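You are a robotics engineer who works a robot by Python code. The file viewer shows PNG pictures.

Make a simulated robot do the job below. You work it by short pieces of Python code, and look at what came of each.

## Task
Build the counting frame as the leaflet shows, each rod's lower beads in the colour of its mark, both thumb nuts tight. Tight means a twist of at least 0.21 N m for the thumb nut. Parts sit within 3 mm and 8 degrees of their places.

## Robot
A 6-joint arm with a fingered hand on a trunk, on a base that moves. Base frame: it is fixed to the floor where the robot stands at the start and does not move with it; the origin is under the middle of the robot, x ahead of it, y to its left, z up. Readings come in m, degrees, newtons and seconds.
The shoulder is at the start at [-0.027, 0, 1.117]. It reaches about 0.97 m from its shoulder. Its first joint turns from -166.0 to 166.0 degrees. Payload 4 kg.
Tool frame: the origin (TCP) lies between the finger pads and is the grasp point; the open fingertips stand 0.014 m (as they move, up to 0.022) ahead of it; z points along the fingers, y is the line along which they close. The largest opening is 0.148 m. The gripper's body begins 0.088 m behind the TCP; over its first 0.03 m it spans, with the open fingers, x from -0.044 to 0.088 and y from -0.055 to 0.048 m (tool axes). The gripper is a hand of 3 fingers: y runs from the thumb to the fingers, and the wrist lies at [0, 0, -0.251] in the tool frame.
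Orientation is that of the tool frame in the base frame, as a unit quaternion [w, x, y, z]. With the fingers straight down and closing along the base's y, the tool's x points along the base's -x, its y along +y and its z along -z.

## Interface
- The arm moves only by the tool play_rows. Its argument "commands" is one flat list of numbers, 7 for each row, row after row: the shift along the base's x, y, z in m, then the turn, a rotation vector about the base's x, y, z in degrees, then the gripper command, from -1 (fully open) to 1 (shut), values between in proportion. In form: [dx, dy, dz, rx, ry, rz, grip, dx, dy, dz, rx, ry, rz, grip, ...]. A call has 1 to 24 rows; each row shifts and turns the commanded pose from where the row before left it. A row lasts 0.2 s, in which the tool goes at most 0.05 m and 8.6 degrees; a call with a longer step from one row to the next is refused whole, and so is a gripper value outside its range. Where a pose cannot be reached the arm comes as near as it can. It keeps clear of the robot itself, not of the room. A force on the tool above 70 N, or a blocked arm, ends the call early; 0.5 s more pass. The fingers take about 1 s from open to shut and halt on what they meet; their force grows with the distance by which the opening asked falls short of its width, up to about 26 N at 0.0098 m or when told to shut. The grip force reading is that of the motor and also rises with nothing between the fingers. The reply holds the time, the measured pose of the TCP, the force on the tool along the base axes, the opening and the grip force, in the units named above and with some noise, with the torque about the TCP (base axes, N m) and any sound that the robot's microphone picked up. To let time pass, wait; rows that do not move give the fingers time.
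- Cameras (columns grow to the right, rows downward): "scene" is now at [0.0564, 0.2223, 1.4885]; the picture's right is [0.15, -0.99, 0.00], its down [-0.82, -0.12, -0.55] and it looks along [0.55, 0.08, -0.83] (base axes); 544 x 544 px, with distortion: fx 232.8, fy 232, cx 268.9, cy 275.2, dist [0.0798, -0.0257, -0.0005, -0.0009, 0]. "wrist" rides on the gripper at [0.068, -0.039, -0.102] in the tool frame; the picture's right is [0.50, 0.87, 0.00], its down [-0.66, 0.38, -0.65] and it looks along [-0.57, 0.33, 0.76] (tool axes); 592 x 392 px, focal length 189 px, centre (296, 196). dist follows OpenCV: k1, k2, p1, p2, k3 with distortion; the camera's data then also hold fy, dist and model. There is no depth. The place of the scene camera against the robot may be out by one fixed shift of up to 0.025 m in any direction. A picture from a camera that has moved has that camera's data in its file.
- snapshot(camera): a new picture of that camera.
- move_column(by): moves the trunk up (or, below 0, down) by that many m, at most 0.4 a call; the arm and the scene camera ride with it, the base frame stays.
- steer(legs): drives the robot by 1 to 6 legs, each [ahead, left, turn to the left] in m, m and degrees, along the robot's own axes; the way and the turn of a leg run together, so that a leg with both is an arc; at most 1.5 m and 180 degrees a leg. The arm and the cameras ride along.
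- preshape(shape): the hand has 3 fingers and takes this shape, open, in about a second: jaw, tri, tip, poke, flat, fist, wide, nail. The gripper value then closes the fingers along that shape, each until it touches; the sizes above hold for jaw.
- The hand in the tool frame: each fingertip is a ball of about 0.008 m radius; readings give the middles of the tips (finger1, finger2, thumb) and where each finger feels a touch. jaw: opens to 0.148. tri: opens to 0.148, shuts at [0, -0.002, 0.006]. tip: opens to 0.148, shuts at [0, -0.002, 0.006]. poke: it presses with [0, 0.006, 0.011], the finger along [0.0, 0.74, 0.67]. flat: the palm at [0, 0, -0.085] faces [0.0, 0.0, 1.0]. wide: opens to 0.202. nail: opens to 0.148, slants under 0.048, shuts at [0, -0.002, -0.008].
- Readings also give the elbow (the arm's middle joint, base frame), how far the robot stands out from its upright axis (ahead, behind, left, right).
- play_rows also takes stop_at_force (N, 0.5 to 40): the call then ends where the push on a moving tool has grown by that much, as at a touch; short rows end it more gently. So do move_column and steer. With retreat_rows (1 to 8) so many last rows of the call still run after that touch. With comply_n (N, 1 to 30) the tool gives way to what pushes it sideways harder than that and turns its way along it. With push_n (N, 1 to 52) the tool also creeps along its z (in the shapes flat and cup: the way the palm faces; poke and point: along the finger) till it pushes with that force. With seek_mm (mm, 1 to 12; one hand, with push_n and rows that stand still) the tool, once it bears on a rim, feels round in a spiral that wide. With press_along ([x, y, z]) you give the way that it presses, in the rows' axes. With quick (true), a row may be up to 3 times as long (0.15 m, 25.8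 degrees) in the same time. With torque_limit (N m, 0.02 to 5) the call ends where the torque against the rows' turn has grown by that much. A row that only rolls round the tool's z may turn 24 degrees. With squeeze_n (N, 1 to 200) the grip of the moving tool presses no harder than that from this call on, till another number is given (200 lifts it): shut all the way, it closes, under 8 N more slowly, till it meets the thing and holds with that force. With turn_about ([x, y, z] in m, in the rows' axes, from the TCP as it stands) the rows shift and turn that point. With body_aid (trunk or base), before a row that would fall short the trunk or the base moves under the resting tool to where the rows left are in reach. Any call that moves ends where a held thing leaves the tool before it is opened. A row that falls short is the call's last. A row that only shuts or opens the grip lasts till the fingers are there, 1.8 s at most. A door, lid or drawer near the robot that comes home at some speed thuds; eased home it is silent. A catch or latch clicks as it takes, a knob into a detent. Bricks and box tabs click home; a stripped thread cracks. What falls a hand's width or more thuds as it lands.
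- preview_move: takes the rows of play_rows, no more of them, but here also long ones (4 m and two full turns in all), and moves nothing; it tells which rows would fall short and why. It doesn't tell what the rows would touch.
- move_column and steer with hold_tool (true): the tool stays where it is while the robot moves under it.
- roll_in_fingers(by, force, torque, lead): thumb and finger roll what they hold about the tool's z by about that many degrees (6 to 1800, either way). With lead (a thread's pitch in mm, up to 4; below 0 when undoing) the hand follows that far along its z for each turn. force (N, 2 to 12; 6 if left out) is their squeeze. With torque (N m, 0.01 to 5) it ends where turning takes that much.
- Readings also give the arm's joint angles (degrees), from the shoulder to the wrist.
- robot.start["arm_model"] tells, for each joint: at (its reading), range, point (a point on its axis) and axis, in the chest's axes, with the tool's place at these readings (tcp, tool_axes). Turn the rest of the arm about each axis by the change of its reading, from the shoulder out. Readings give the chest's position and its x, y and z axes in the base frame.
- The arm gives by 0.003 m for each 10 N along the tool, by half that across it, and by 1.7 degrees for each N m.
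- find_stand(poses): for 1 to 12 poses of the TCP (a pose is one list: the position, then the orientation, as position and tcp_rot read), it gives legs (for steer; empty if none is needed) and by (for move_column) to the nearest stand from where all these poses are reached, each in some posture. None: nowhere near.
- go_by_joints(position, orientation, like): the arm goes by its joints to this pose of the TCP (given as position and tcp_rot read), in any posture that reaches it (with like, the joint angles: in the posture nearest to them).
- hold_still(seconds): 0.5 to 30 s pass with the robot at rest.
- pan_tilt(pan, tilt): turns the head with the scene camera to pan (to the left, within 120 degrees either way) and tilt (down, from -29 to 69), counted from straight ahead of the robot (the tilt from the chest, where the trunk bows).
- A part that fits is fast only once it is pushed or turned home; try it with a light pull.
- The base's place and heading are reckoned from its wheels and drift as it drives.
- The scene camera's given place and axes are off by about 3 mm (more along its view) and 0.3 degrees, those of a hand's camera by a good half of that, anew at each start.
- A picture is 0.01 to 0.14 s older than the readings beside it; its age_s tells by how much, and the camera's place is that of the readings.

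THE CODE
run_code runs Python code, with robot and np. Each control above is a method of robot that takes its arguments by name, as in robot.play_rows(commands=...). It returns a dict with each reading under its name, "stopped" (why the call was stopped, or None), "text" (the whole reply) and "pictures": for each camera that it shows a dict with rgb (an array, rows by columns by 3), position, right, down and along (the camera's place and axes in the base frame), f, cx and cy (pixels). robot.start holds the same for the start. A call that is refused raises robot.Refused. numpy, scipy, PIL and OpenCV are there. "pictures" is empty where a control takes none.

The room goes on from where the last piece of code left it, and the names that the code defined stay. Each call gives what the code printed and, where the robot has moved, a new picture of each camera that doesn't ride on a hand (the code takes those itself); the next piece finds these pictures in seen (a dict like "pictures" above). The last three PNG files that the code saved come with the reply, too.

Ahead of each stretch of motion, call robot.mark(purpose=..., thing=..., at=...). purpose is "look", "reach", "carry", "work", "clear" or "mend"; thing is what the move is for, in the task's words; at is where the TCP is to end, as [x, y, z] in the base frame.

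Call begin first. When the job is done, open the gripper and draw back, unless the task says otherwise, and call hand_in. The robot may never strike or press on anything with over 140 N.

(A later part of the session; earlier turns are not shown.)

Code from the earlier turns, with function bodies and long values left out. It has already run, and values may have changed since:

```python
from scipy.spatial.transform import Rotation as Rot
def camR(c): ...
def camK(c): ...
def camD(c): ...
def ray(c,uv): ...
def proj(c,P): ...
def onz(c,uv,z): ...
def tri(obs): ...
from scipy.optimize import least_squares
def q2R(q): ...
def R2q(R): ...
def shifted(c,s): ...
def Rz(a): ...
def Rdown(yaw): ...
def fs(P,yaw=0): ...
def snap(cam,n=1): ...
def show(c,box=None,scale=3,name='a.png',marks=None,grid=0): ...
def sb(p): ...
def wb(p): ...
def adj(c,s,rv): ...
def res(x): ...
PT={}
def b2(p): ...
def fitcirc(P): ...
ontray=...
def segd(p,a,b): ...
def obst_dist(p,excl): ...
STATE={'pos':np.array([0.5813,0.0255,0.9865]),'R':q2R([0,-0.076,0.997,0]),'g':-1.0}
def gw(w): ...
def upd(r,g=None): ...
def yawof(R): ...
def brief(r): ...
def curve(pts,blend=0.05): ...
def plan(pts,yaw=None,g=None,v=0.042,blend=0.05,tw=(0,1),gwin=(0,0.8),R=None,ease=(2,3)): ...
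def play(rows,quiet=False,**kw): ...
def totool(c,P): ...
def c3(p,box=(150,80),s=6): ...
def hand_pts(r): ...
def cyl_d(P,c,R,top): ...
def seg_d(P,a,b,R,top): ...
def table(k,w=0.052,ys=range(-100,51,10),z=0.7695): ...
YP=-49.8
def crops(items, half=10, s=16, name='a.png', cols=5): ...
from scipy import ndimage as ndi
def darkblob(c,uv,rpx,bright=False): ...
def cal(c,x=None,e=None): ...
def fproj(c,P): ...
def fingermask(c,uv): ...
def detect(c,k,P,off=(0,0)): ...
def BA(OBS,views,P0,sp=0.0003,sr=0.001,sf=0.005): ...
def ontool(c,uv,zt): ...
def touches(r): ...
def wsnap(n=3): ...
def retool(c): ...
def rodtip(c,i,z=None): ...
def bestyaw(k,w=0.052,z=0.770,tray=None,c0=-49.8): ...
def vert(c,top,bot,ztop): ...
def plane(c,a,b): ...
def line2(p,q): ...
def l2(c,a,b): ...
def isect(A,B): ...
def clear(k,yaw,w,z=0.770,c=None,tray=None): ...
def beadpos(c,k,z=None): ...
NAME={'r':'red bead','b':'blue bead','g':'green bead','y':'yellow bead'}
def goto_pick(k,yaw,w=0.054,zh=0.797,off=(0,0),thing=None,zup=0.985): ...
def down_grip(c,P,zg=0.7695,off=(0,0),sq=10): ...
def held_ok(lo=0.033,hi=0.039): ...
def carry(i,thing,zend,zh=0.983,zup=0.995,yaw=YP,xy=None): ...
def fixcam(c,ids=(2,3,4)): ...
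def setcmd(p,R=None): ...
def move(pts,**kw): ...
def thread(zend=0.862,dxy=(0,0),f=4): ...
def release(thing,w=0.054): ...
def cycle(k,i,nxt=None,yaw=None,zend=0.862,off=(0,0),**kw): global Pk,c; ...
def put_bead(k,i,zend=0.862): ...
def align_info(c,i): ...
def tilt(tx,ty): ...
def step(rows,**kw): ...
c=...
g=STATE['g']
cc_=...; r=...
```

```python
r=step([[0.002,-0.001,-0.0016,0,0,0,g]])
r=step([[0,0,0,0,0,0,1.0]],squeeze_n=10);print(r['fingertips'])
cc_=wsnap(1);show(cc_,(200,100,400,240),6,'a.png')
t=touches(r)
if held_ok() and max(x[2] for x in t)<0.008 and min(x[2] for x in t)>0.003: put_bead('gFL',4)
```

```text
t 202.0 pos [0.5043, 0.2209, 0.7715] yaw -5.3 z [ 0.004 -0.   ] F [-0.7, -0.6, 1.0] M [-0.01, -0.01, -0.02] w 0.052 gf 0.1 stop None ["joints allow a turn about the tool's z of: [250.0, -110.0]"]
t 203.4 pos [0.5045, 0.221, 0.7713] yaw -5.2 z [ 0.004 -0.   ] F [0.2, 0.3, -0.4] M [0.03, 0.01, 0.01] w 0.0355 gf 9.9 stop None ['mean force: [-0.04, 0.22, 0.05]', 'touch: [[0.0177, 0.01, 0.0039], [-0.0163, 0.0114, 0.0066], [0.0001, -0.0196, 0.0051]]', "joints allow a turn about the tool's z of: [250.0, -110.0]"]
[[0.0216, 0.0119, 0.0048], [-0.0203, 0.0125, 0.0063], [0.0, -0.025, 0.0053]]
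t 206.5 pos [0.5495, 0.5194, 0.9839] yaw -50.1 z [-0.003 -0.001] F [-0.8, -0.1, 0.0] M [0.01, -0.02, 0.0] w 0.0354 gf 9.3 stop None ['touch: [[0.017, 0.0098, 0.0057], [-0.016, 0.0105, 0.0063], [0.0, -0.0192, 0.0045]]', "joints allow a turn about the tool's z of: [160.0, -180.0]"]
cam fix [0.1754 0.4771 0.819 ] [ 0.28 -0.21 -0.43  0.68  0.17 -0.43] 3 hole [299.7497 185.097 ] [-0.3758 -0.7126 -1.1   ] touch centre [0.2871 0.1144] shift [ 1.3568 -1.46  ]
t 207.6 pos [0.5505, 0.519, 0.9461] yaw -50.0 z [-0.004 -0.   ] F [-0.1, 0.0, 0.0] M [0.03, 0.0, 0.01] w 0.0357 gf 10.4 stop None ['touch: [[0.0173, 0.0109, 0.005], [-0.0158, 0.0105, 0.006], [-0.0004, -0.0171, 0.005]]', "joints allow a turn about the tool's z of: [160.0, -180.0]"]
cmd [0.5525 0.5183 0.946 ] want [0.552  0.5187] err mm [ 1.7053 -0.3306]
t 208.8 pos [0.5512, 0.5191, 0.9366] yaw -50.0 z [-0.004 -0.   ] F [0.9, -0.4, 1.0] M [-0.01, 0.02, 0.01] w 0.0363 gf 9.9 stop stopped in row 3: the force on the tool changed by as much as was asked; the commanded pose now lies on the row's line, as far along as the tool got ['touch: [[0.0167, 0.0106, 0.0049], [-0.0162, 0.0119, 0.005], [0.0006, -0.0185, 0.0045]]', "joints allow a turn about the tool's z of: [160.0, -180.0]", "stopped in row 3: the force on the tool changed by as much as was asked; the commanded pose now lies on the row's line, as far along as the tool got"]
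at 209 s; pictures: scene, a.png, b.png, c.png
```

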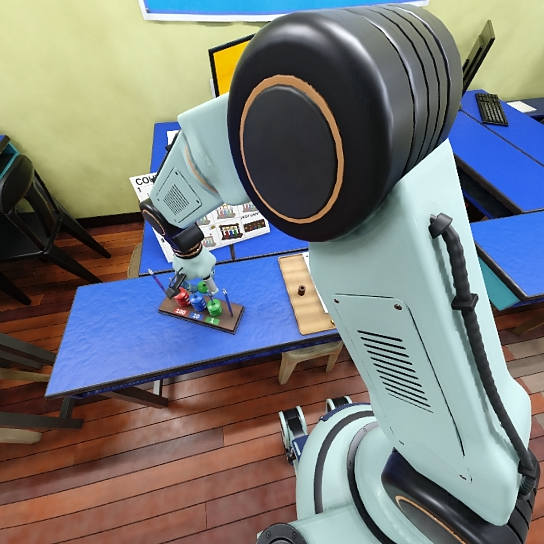

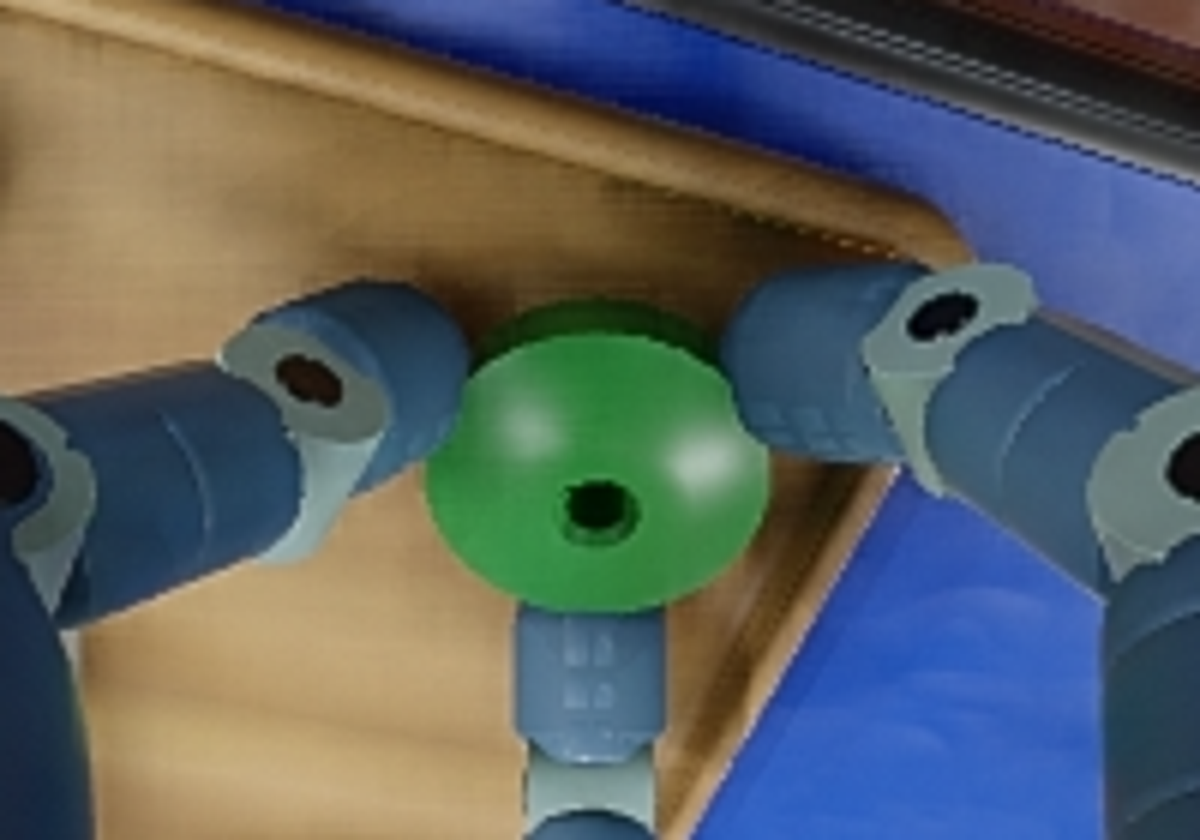

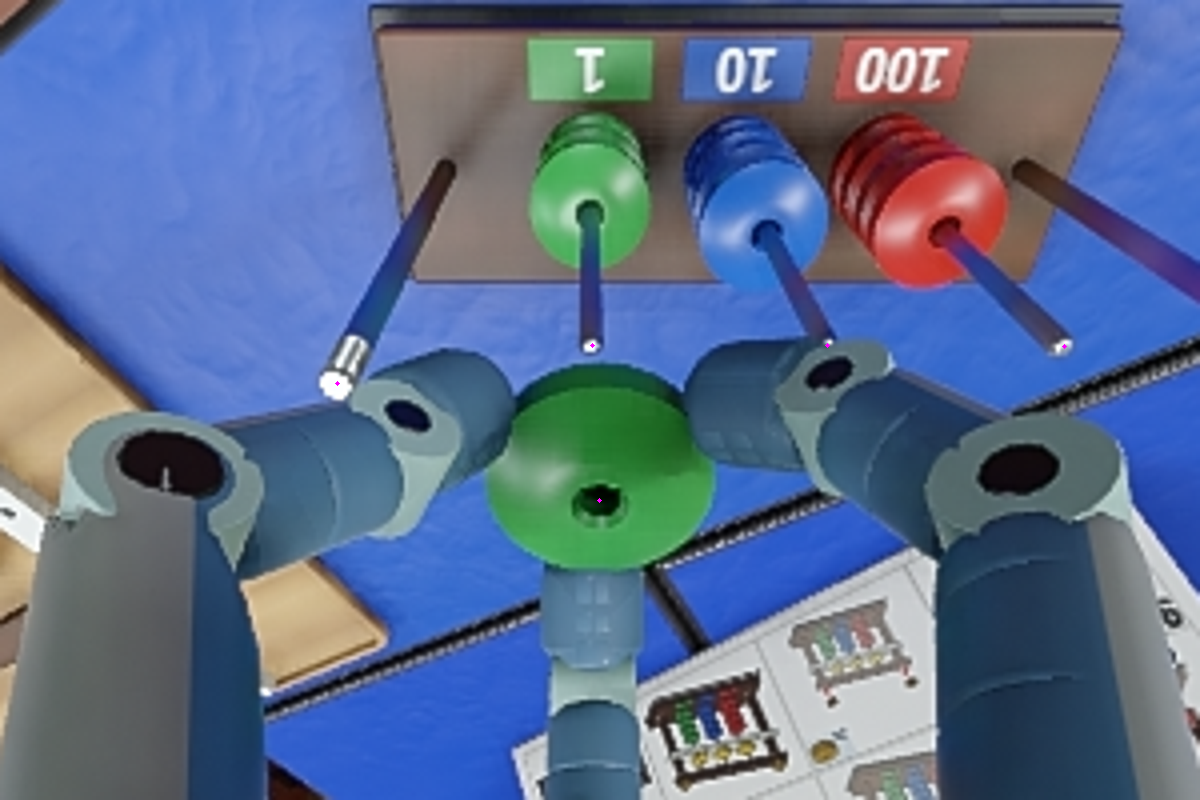

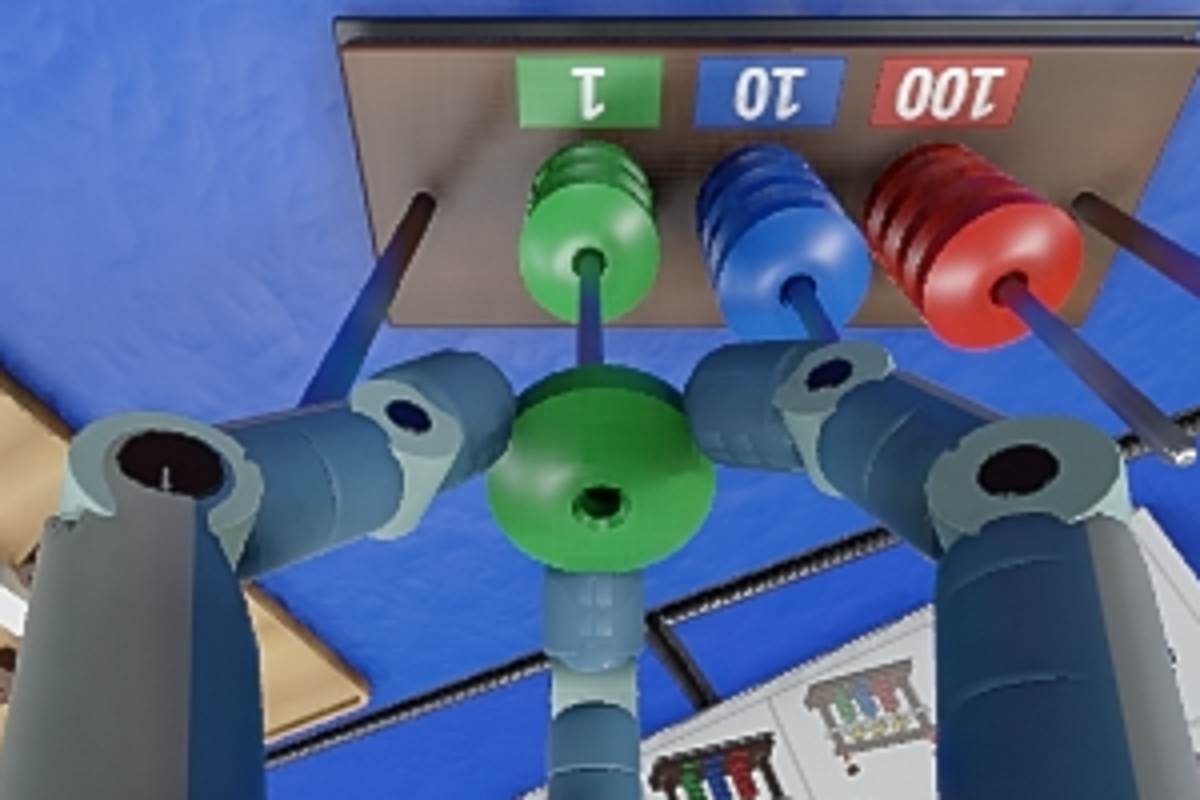

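```python
r=step([[0.0005,-0.0013,0,0,0,0,1]]+[[0,0,-0.0055,0,0,0,1]]*13,stop_at_force=4)
if not r['stopped']: cr=release('green bead')
else: cc_=wsnap();show(cc_,(150,60,450,260),4,'c.png')
print(STATE['pos'])
for k in ('lF','lB'): print(k,[(y,round(clear(k,y,0.04,z=0.83)[0]*1000,1),clear(k,y,0.04,z=0.83)[1]) for y in range(-100,20,10)])
```

```text
t 212.3 pos [0.5522, 0.5178, 0.8656] yaw -50.0 z [-0.004 -0.   ] F [-1.7, -2.9, 0.9] M [-0.02, 0.01, 0.01] w 0.0361 gf 9.7 stop None ['touch: [[0.0175, 0.0108, 0.0054], [-0.017, 0.0111, 0.005], [0.0003, -0.019, 0.0046]]', "joints allow a turn about the tool's z of: [160.0, -180.0]"]
t 213.3 pos [0.5514, 0.5189, 0.8666] yaw -50.0 z [-0.004 -0.   ] F [-0.5, 0.4, -0.5] M [0.0, 0.03, 0.01] w 0.0553 gf 0.0 stop None ['mean force: [-0.63, -1.16, 0.06]', "joints allow a turn about the tool's z of: [160.0, -180.0]"]
[0.5534 0.5169 0.865 ]
lF [(-100, np.float64(19.8), 'lB'), (-90, np.float64(27.8), 'lB'), (-80, np.float64(35.2), 'lB'), (-70, np.float64(28.7), 'lB'), (-60, np.float64(20.7), 'lB'), (-50, np.float64(12.6), 'lB'), (-40, np.float64(5.2), 'lB'), (-30, np.float64(-0.5), 'lB'), (-20, np.float64(-2.7), 'lB'), (-10, np.float64(-1.0), 'lB'), (0, np.float64(4.4), 'lB'), (10, np.float64(11.7), 'lB')]
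lB [(-100, np.float64(5.2), 'lF'), (-90, np.float64(-0.5), 'lF'), (-80, np.float64(-2.7), 'lF'), (-70, np.float64(-1.0), 'lF'), (-60, np.float64(4.4), 'lF'), (-50, np.float64(11.7), 'lF'), (-40, np.float64(19.8), 'lF'), (-30, np.float64(27.8), 'lF'), (-20, np.float64(35.2), 'lF'), (-10, np.float64(28.7), 'lF'), (0, np.float64(20.7), 'lF'), (10, np.float64(12.6), 'lF')]
at 213 s; pictures: scene, c.png
```

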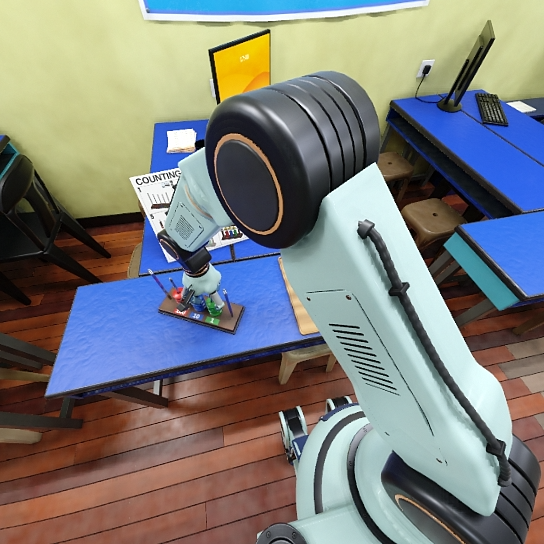

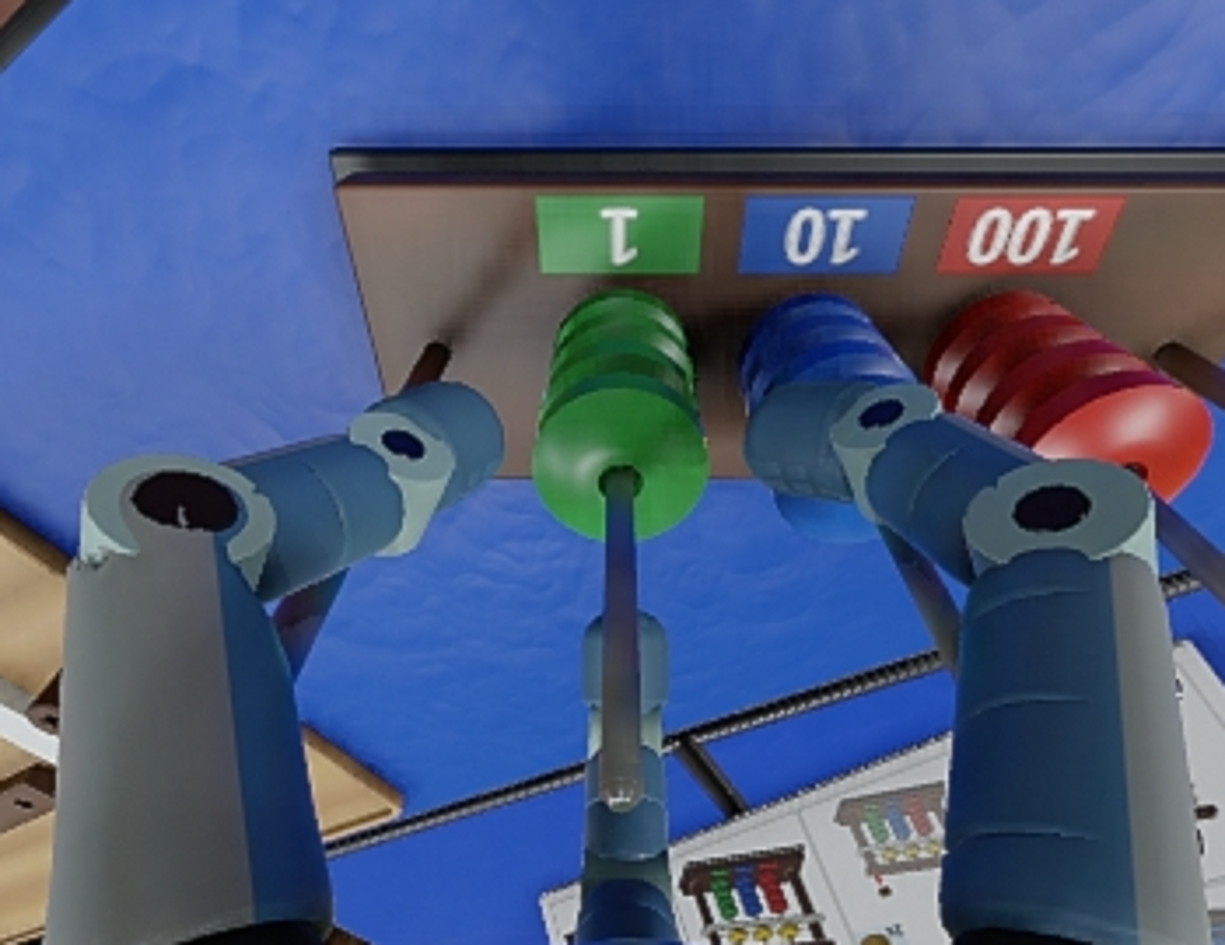

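```python
setcmd([0.5519,0.5183,0.866])
NAME.update({'l':'long spacer','s':'short spacer','n':'thumb nut'})
def goto_pick(k,yaw,w=0.054,zh=0.797,off=(0,0),thing=None,zup=0.985,zg=0.770,t=None):
    p=STATE['pos']; t=PT[k][:2]+off if t is None else np.array(t)
    robot.mark(purpose='reach',thing=thing or NAME[k[0]],at=[float(t[0]),float(t[1]),zg])
    mid=np.r_[p[:2]+(t-p[:2])*np.clip((p[1]-0.36)/(p[1]-t[1]),0,0.8),zup+0.005]
    r=move([[p[0],p[1],zup+0.012],mid,[t[0],t[1],max(0.90,zh+0.07)],[t[0],t[1],zh]],yaw=yaw,g=gw(w),blend=[0.028,0.15,0.06],tw=(0.27,0.85),gwin=(0.3,0.6),v=0.046)
    c=wsnap(); P,b=beadpos(c,k); print('seen',P,'expected',PT[k],'tool',c['tp'])
    show(c,(150,60,450,260),4,'a.png',marks=[b]); return c,P
p=STATE['pos'];print(robot.preview_move(commands=[0,0,0.19,0,0,0,0.3, 0.6085-p[0],0.672-p[1],0,0,0,0,0.3,0,0,-0.19,0,0,0,0.3])['text'])
c,Pk=goto_pick('lF',-66,w=0.040,zh=0.866,zg=0.8386)
```

```text
every row is in reach
fingertips at the last pose, as now bent (base frame): [[0.602, 0.706, 0.86], [0.642, 0.661, 0.86], [0.582, 0.65, 0.861]]
t 217.9 pos [0.5793, -0.1513, 0.865] yaw -66.2 z [0. 0.] F [0.1, 0.0, 0.7] M [0.04, -0.04, -0.01] w 0.0385 gf 0.0 stop None ["joints allow a turn about the tool's z of: [240.0, -100.0]"]
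seen [ 0.5764 -0.1521  0.8426] expected [ 0.5786 -0.1525  0.8426] tool [ 0.5795 -0.1525  0.8641]
at 218 s; pictures: scene, a.png
```

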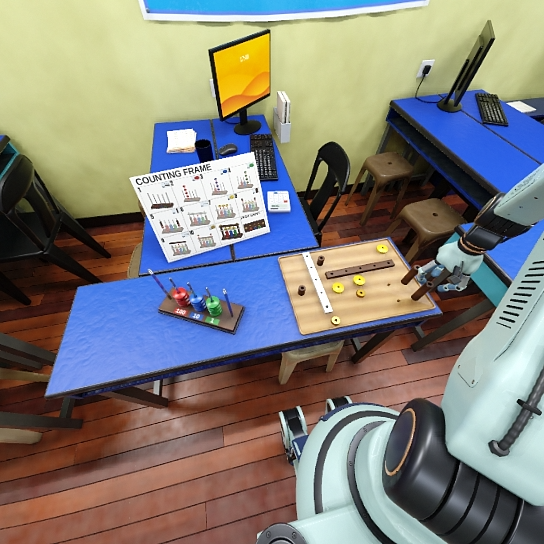

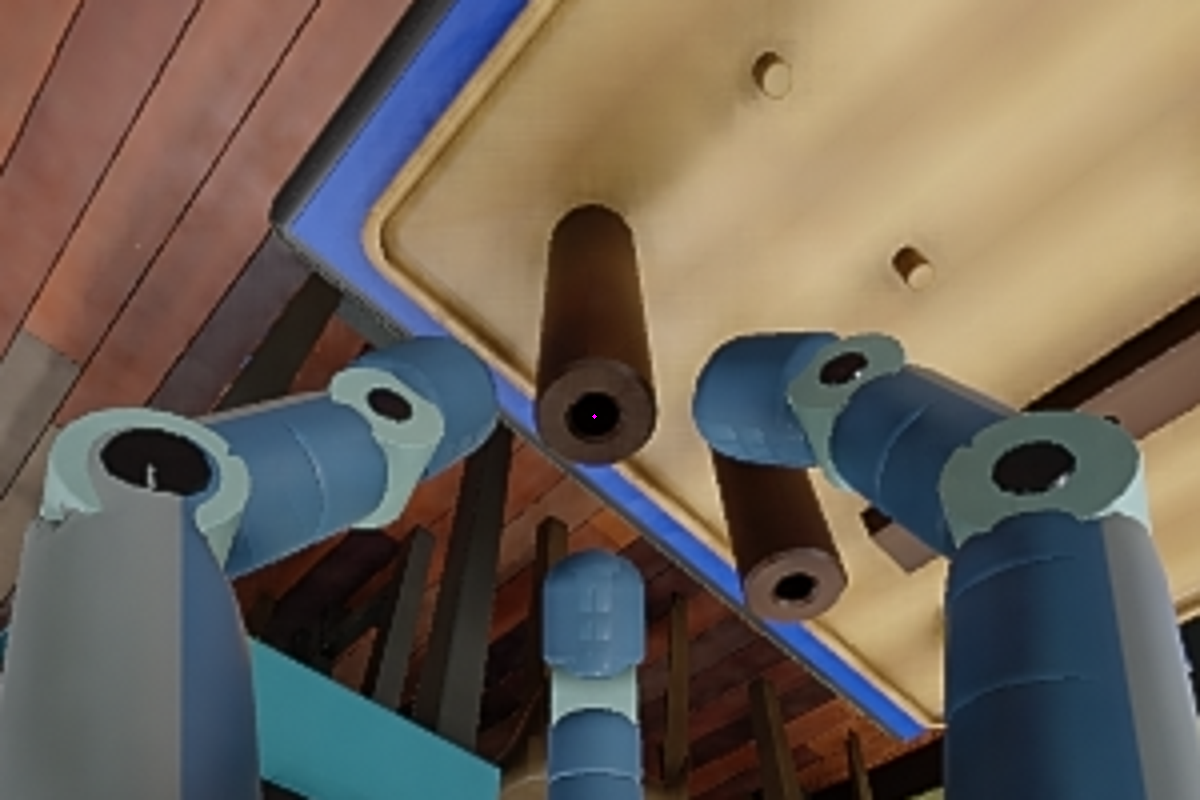

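```python
def c4(p): return np.array([150,60])+np.array(p)/4
cc=cal(c)
print('foot',fitcirc([onz(cc,c4(p),0.7535) for p in [(553,232),(570,211),(595,203),(618,211),(633,232)]]))
u=Rdown(-66)@np.array([-0.866,0.5,0])
foot=onz(cc,c4((595,203)),0.7535)+u*0.0115*0.98;print('foot from edge',foot)
for z in (0.8416,0.8426,0.8436): print(z,fitcirc([onz(cc,c4(p),z) for p in [(596,359),(537,412),(596,465),(657,412)]]))
Pk=np.r_[0.5*(foot[:2]+Pk[:2]),0.8426];print(Pk)
```

```text
foot (array([ 0.577 , -0.1517]), np.float64(0.01175916307625183))
foot from edge [ 0.5768 -0.151   0.7535]
0.8416 (array([ 0.5771, -0.1518]), np.float64(0.011532529370343663))
0.8426 (array([ 0.5766, -0.1514]), np.float64(0.01144062345153572))
0.8436 (array([ 0.5761, -0.1511]), np.float64(0.011348717532747377))
[ 0.5766 -0.1515  0.8426]
at 218 s; pictures: none, as the robot has not moved
```

```python
Pk=np.array([0.5769,-0.1516,0.8426])
cg=down_grip(c,Pk,zg=0.8385)
print(cg['tp']);show(cg,(220,90,380,240),7,'a.png')
```

```text
t 219.4 pos [0.5774, -0.1487, 0.837] yaw -66.2 z [0. 0.] F [0.0, 0.2, 0.4] M [0.02, 0.0, -0.04] w 0.0385 gf 0.0 stop None ["joints allow a turn about the tool's z of: [240.0, -100.0]"]
t 221.1 pos [0.5773, -0.1486, 0.8372] yaw -66.2 z [0. 0.] F [-1.3, -0.4, 0.5] M [0.01, 0.0, 0.03] w 0.0208 gf 9.7 stop None ['mean force: [-0.2, 0.17, -0.15]', 'touch: [[0.0116, 0.0071, 0.0044], [-0.0096, 0.0052, 0.0049], [0.002, -0.0111, 0.005]]', "joints allow a turn about the tool's z of: [240.0, -100.0]"]
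[[0.0116, 0.0071, 0.0044], [-0.0096, 0.0052, 0.0049], [0.002, -0.0111, 0.005]] [[0.0154, 0.0102, 0.0052], [-0.0141, 0.0074, 0.005], [-0.0002, -0.0153, 0.0045]]
[ 0.5767 -0.1485  0.8379]
at 221 s; pictures: scene, a.png
```

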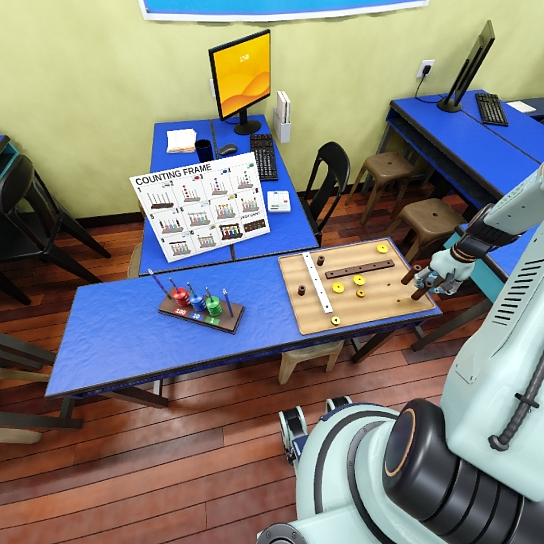

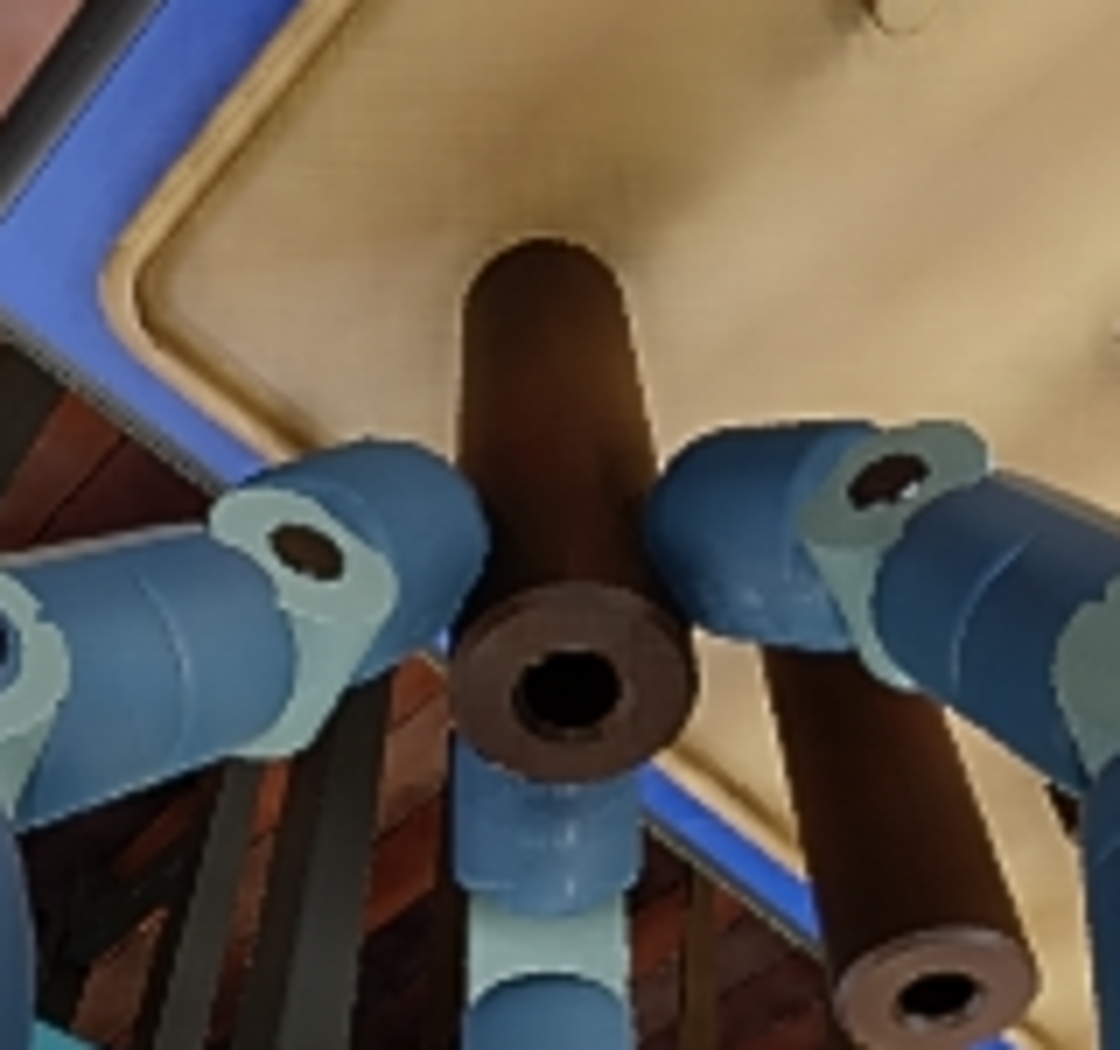

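```python
def c7(p): return np.array([220,90])+np.array(p)/7
print('top',ontool(cg,c7((572,683)),-0.005),'bottom',fitcirc([ontool(cg,c7(p),0.084) for p in [(466,292),(490,257),(545,237),(595,253),(620,285)]]))
def carry_hi(t,thing,zend,zh,z1,zup,yaw=YP):
    p=STATE['pos']; t=np.array(t)
    robot.mark(purpose='carry',thing=thing,at=[float(t[0]),float(t[1]),zend])
    mid=np.r_[p[:2]+(t-p[:2])*np.clip((0.30-p[1])/(t[1]-p[1]),0.2,0.8),zup]
    r=move([[p[0],p[1],z1],mid,[t[0],t[1],zh]],yaw=yaw,blend=[0.07,0.12],tw=(0.22,0.9),v=0.044,ease=(3,4))
    return wsnap()
ontray.discard('lF')
ch=carry_hi(PT['rod1'][:2]+[0.0005,0.001],'long spacer',0.864,1.052,0.98,1.07)
show(ch,(120,40,400,230),6,'a.png',marks=fproj(cal(ch),[PT['rod%d'%j] for j in (1,2,3,4,5)]))
```

```text
top [ 0.0011 -0.0001 -0.005 ] bottom (array([-0.0023, -0.0006]), np.float64(0.012018370544699444))
t 226.5 pos [0.6083, 0.648, 1.0541] yaw -50.1 z [-0.001  0.003] F [1.1, 0.0, -0.3] M [0.03, -0.01, 0.03] w 0.0203 gf 10.1 stop None ['touch: [[0.0121, 0.0053, 0.0058], [-0.0102, 0.0054, 0.0063], [0.0019, -0.0109, 0.0051]]', "joints allow a turn about the tool's z of: [160.0, -180.0]"]
t 227.4 pos [0.6091, 0.6738, 1.0513] yaw -50.1 z [-0.001  0.003] F [-0.5, -0.3, -0.7] M [0.01, -0.01, 0.0] w 0.0203 gf 10.4 stop None ['touch: [[0.0122, 0.0059, 0.0053], [-0.0099, 0.0051, 0.0059], [0.002, -0.0117, 0.0051]]', "joints allow a turn about the tool's z of: [160.0, -180.0]"]
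at 227 s; pictures: scene, a.png
```

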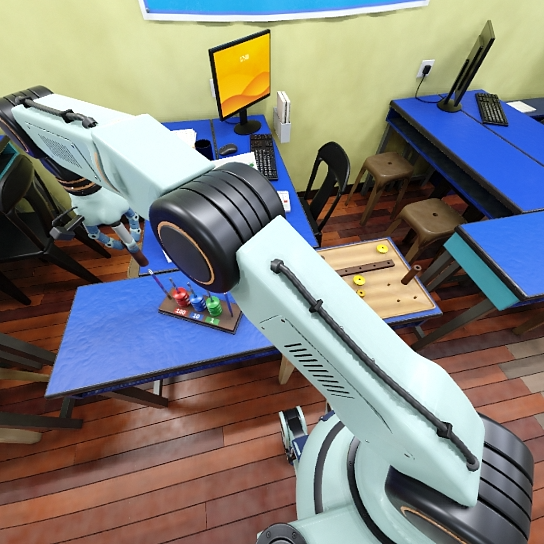

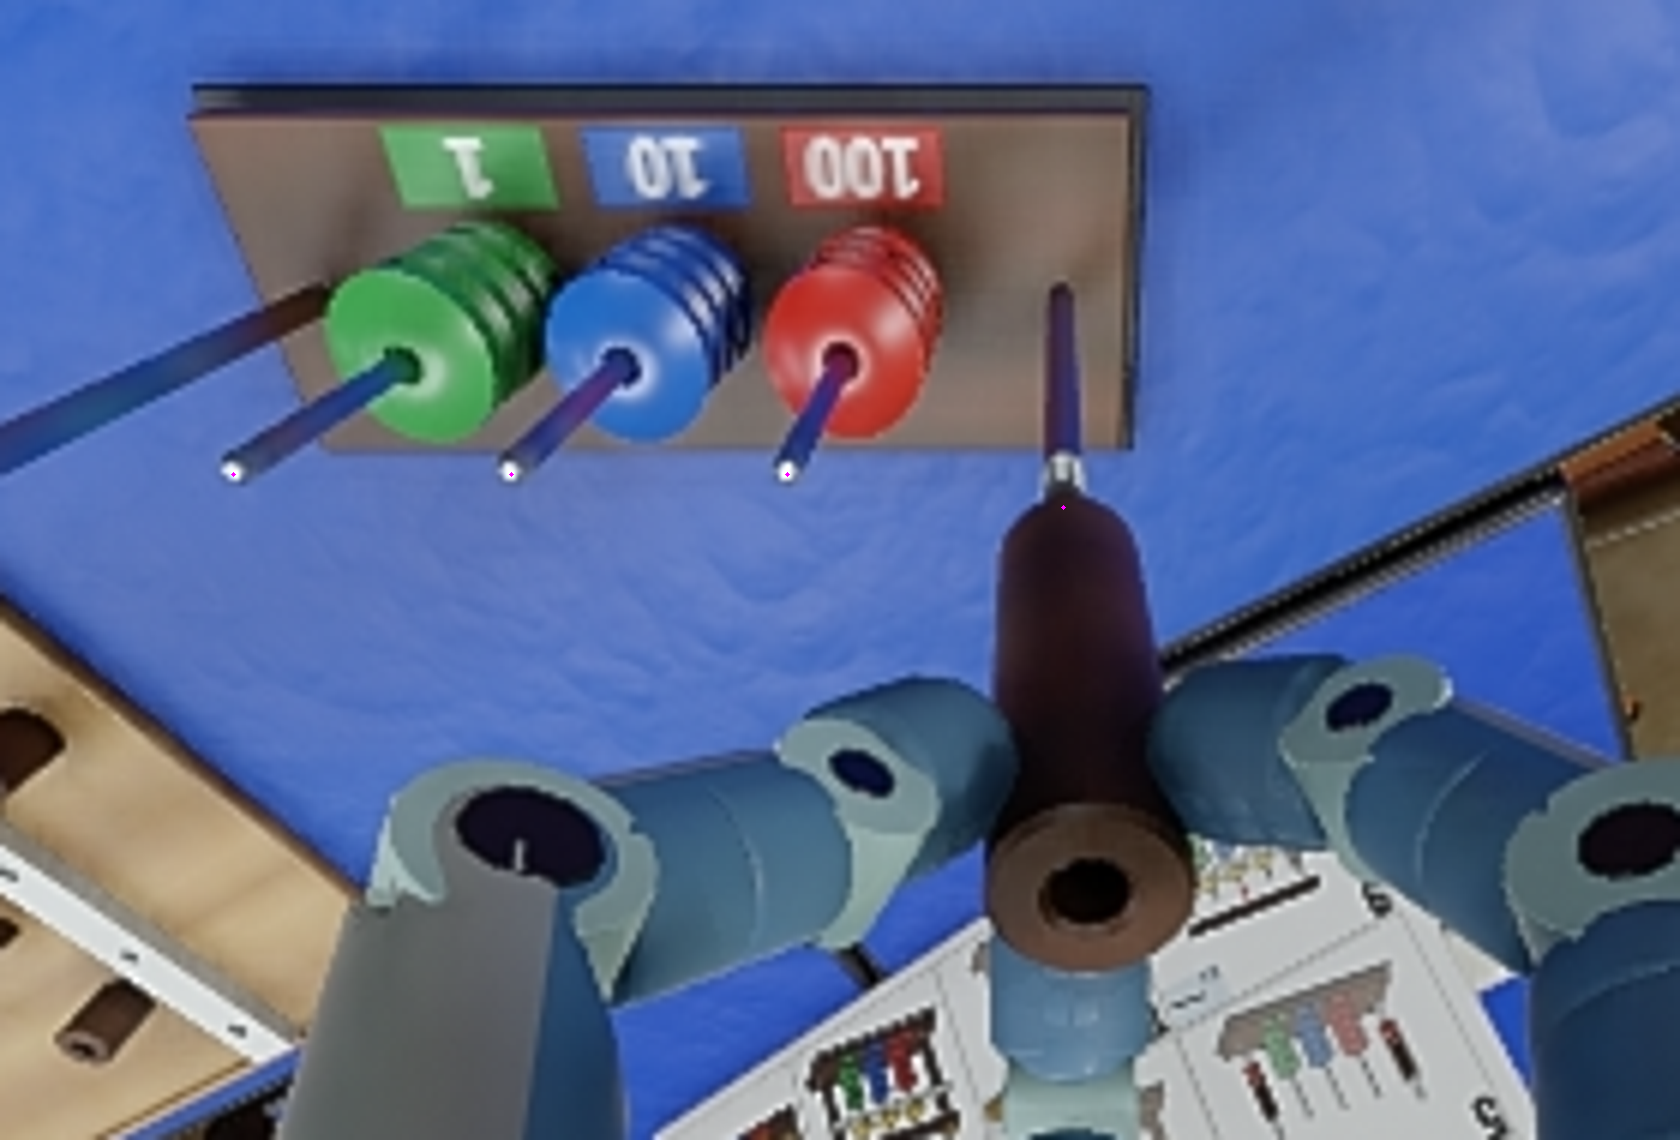

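```python
def edge_search(c,uv,nrm,w=2.5):
    ts=np.arange(-w,w+0.01,0.1); out=[]
    for p,n in zip(uv,nrm):
        X=p[0]+ts*n[0]-0.5; Y=p[1]+ts*n[1]-0.5; prof=0
        tg=np.array([-n[1],n[0]])
        prof=np.mean([np.array([ndi.map_coordinates(c['rgbf'][:,:,k],[Y+s*tg[1],X+s*tg[0]],order=1) for k in range(3)]) for s in (-0.7,0,0.7)],0)
        gr=np.linalg.norm(ndi.gaussian_filter1d(prof,4,axis=1,order=1),axis=0); i=np.argmax(gr)
        out.append((p+ts[i]*n,gr[i]*10))
    return np.array([o[0] for o in out]),np.array([o[1] for o in out])
def toolcam(c):
    cc=cal(c); d=dict(cc); d['position']=c['tR'].T@(cc['position']-c['tp'])
    for k in ('right','down','along'): d[k]=c['tR'].T@cc[k]
    return d
def cyl_contour(ct,x,R,L,sides=(0.45,0.97),topang=None):
    top=x[:3]; ax=np.array([x[3],x[4],1.]); ax/=np.linalg.norm(ax); v=ct['position']-top; e1=v-ax*(v@ax); D=np.linalg.norm(e1); e1/=D; e2=np.cross(ax,e1)
    P=[];T=[]
    for a in np.radians(np.r_[np.linspace(95,265,18),np.linspace(-40,40,7)] if topang is None else topang):
        P.append(top+0.0005*ax*(abs(a)>1.2)+(R-0.0003 if abs(a)>1.2 else R-0.001)*(np.cos(a)*e1+np.sin(a)*e2));T.append(-np.sin(a)*e1+np.cos(a)*e2)
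    for a in np.radians(np.r_[np.linspace(-70,-25,6),np.linspace(25,70,6)]):
        P.append(top+(L-0.0007)*ax+R*(np.cos(a)*e1+np.sin(a)*e2));T.append(-np.sin(a)*e1+np.cos(a)*e2)
    a0=np.arccos(R/D)
    if sides:
      for a in (a0,-a0):
        for s in np.linspace(*sides,8): P.append(top+s*L*ax+R*(np.cos(a)*e1+np.sin(a)*e2));T.append(ax)
    P=np.array(P);uv=fproj(ct,P);t=fproj(ct,P+1e-4*np.array(T))-uv;t/=np.linalg.norm(t,axis=1)[:,None]
    return uv,np.c_[-t[:,1],t[:,0]]
def fit_cyl(c,x0,R,L,zs=0.0007,**kw):
    ct=toolcam(c); x=np.array(x0,float)
    for it,w in enumerate((3,2,1.5)):
        uv,n=cyl_contour(ct,x,R,L,**kw); q,s=edge_search(c,uv,n,w); ok=s>6
        def res(x):
            uv,n=cyl_contour(ct,x,R,L,**kw); return np.r_[(((uv-q)*n).sum(1)/0.3)[ok],(x[2]-x0[2])/zs]
        f=least_squares(res,x,loss='soft_l1',x_scale=[1e-3]*3+[1e-2]*2); x=f.x
    print('cyl',x*1000,'rms',np.sqrt(np.mean(f.fun[:-1]**2))*.3,'n',ok.sum(),'/',len(ok))
    show(c,(250,105,350,215),9,'b.png',marks=cyl_contour(ct,x,R,L,**kw)[0]); return x
xs=fit_cyl(ch,[0.001,0,-0.005,-0.02,0],0.0115,0.089)
e,rs,n=fixcam(ch);print(e*1000,rs)
ax=np.array([xs[3],xs[4],1]);ax/=np.linalg.norm(ax);foot_t=xs[:3]+0.089*ax
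print('axis base',ch['tR']@ax,'foot',ch['tp']+e+ch['tR']@foot_t,PT['rod1'],STATE['pos'])
```

```text
cyl [  5.3121  -2.9435 -12.3529 -43.6907   6.9816] rms 0.23449641602281798 n 53 / 53
[ 0.4134 -0.0546  0.2278] [-0.01 -0.01  0.07  0.02 -0.05  0.02]
axis base [ 0.0347 -0.0266 -0.999 ] foot [0.6072 0.6736 0.9744] [0.6085 0.6721 0.9416] [0.609  0.6731 1.052 ]
at 227 s; pictures: b.png
```

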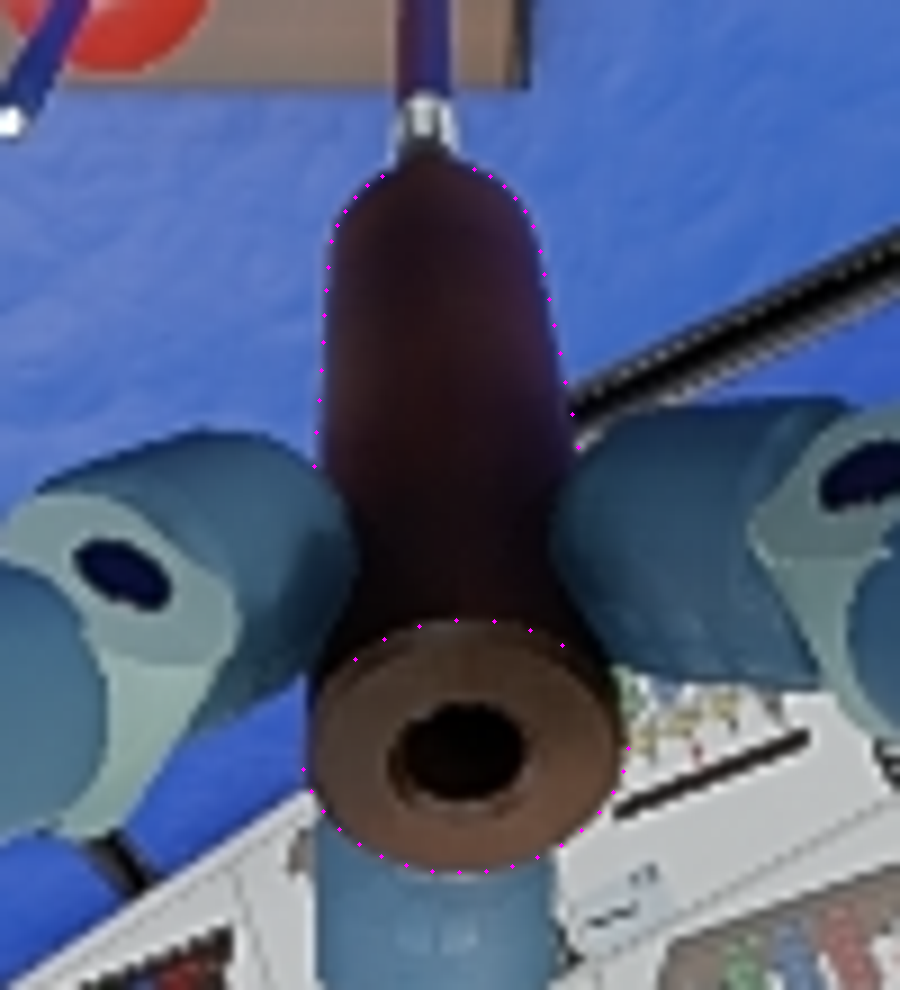

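```python
for R_ in (0.0118,0.012,0.0122):
    xs=fit_cyl(ch,[0.001,0,-0.005,-0.02,0],R_,0.089,zs=0.00002)
    ax=np.array([xs[3],xs[4],1]);ax/=np.linalg.norm(ax);foot_t=xs[:3]+0.089*ax
    print(R_,'axis base',ch['tR']@ax,'foot',ch['tp']+e+ch['tR']@foot_t,PT['rod1'])
xs=fit_cyl(ch,[0.001,0,-0.005,-0.02,0],0.012,0.089,zs=0.00002)
print(fitcirc(touches(STATE['r'])))
```

```text
cyl [ -0.6236   0.8856  -5.0025  -2.2361 -20.5093] rms 0.26149796570444694 n 52 / 53
0.0118 axis base [-0.0129 -0.0125 -0.9998] foot [0.6097 0.6727 0.967 ] [0.6085 0.6721 0.9416]
cyl [ -0.5948   0.8416  -4.9987  -5.1378 -18.5091] rms 0.24820687015286275 n 52 / 53
0.012 axis base [-0.0095 -0.0134 -0.9999] foot [0.6099 0.6727 0.967 ] [0.6085 0.6721 0.9416]
cyl [ -0.0119   0.4102  -5.0024 -16.8412 -10.2338] rms 0.4357973346359332 n 53 / 53
0.0122 axis base [ 0.0043 -0.0171 -0.9998] foot [0.6105 0.6725 0.967 ] [0.6085 0.6721 0.9416]
cyl [ -0.5948   0.8416  -4.9987  -5.1378 -18.5091] rms 0.24820687015286275 n 52 / 53
(array([0.0013, 0.0004]), np.float64(0.01216048883010298))
at 227 s; pictures: b.png
```

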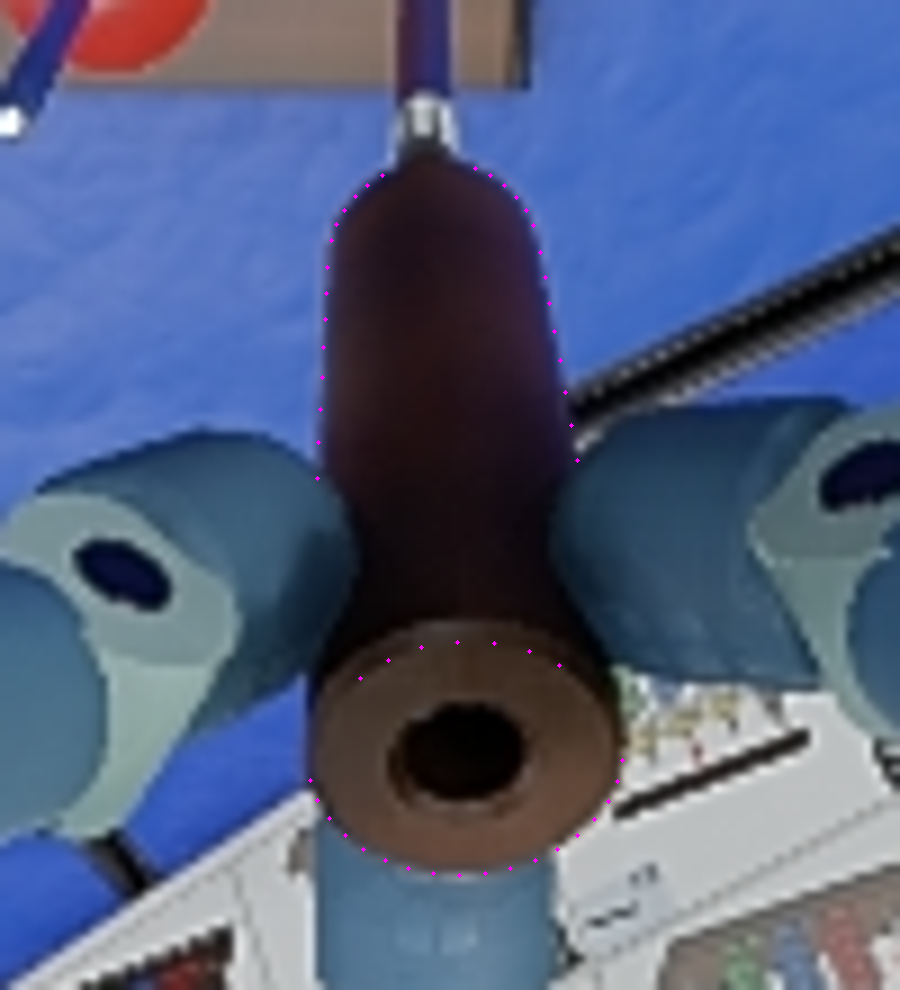

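```python
Rn=tilt(0.005,0.013)@STATE['R']
r=move([[0.6073,0.6714,1.031]],R=Rn,v=0.012,ease=(1,1))
c=wsnap();e,rs,n=fixcam(c);print(e*1000,rs)
xs=fit_cyl(c,xs,0.012,0.089,zs=0.00002);ax=np.array([xs[3],xs[4],1]);ax/=np.linalg.norm(ax);foot_t=xs[:3]+0.089*ax
print('axis base',c['tR']@ax,'foot',c['tp']+e+c['tR']@foot_t,PT['rod1'])
```

```text
t 228.1 pos [0.6071, 0.6723, 1.0315] yaw -50.1 z [0.012 0.012] F [-0.2, 0.1, 0.3] M [-0.02, -0.02, 0.0] w 0.0203 gf 10.1 stop None ['touch: [[0.012, 0.0065, 0.0048], [-0.0098, 0.0049, 0.0061], [0.0024, -0.011, 0.0043]]', "joints allow a turn about the tool's z of: [160.0, -180.0]"]
[0.7615 0.1892 0.2664] [-0.    0.02  0.1   0.04 -0.06 -0.01]
cyl [ -0.6194   0.8649  -4.9974  -5.091  -19.1896] rms 0.26877019220487136 n 52 / 53
axis base [ 0.     -0.0053 -1.    ] foot [0.6084 0.6715 0.9471] [0.6085 0.6721 0.9416]
at 228 s; pictures: scene, b.png
```

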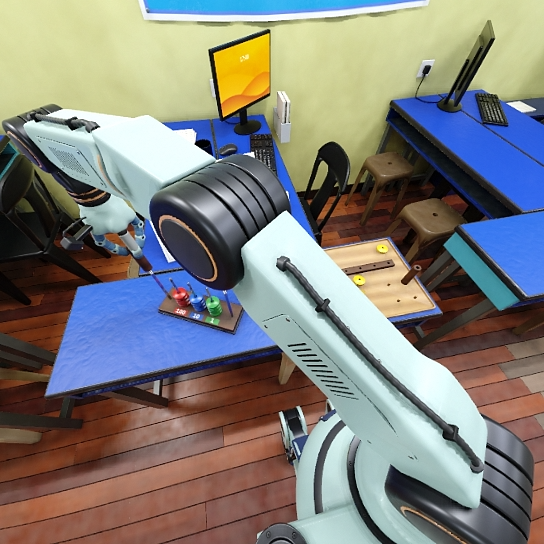

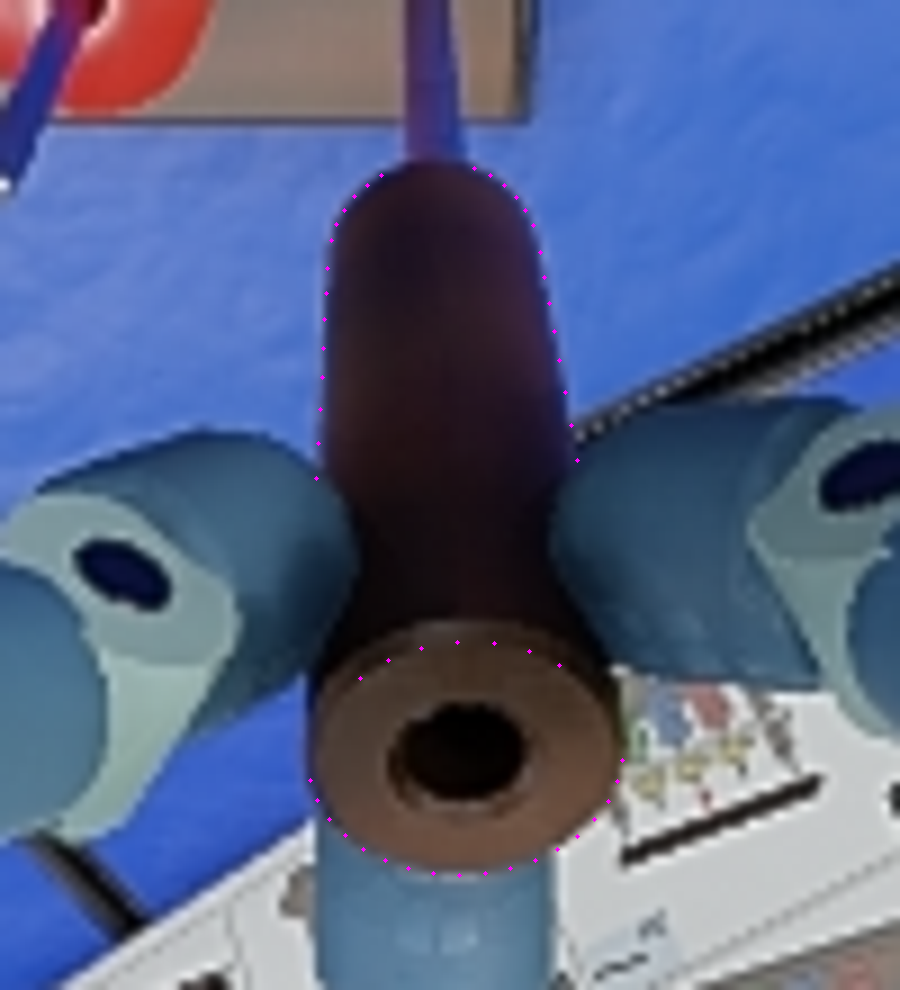

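```python
r=step([[0,0.0003,-0.004,0,0,0,1]]+[[0,0,-0.004,0,0,0,1]]*3+[[0,0,-0.0076,0,0,0,1]]*20,stop_at_force=4)
if not r['stopped']: cr=release('long spacer',0.040)
else: cc_=wsnap();show(cc_,(150,60,450,300),4,'c.png')
```

```text
t 235.3 pos [0.6074, 0.6714, 0.8629] yaw -50.1 z [0.01  0.011] F [1.5, -0.5, -0.6] M [0.0, 0.03, 0.01] w 0.0204 gf 10.5 stop None ['touch: [[0.0114, 0.0059, 0.0047], [-0.0102, 0.0049, 0.0052], [0.0027, -0.0113, 0.0054]]', "joints allow a turn about the tool's z of: [160.0, -180.0]"]
t 236.3 pos [0.6072, 0.6715, 0.8633] yaw -50.1 z [0.012 0.012] F [-0.2, 0.3, 0.0] M [0.0, 0.01, 0.0] w 0.0408 gf 0.1 stop None ['mean force: [0.32, -0.26, -0.2]', "joints allow a turn about the tool's z of: [160.0, -180.0]"]
at 236 s; pictures: scene, c.png
```

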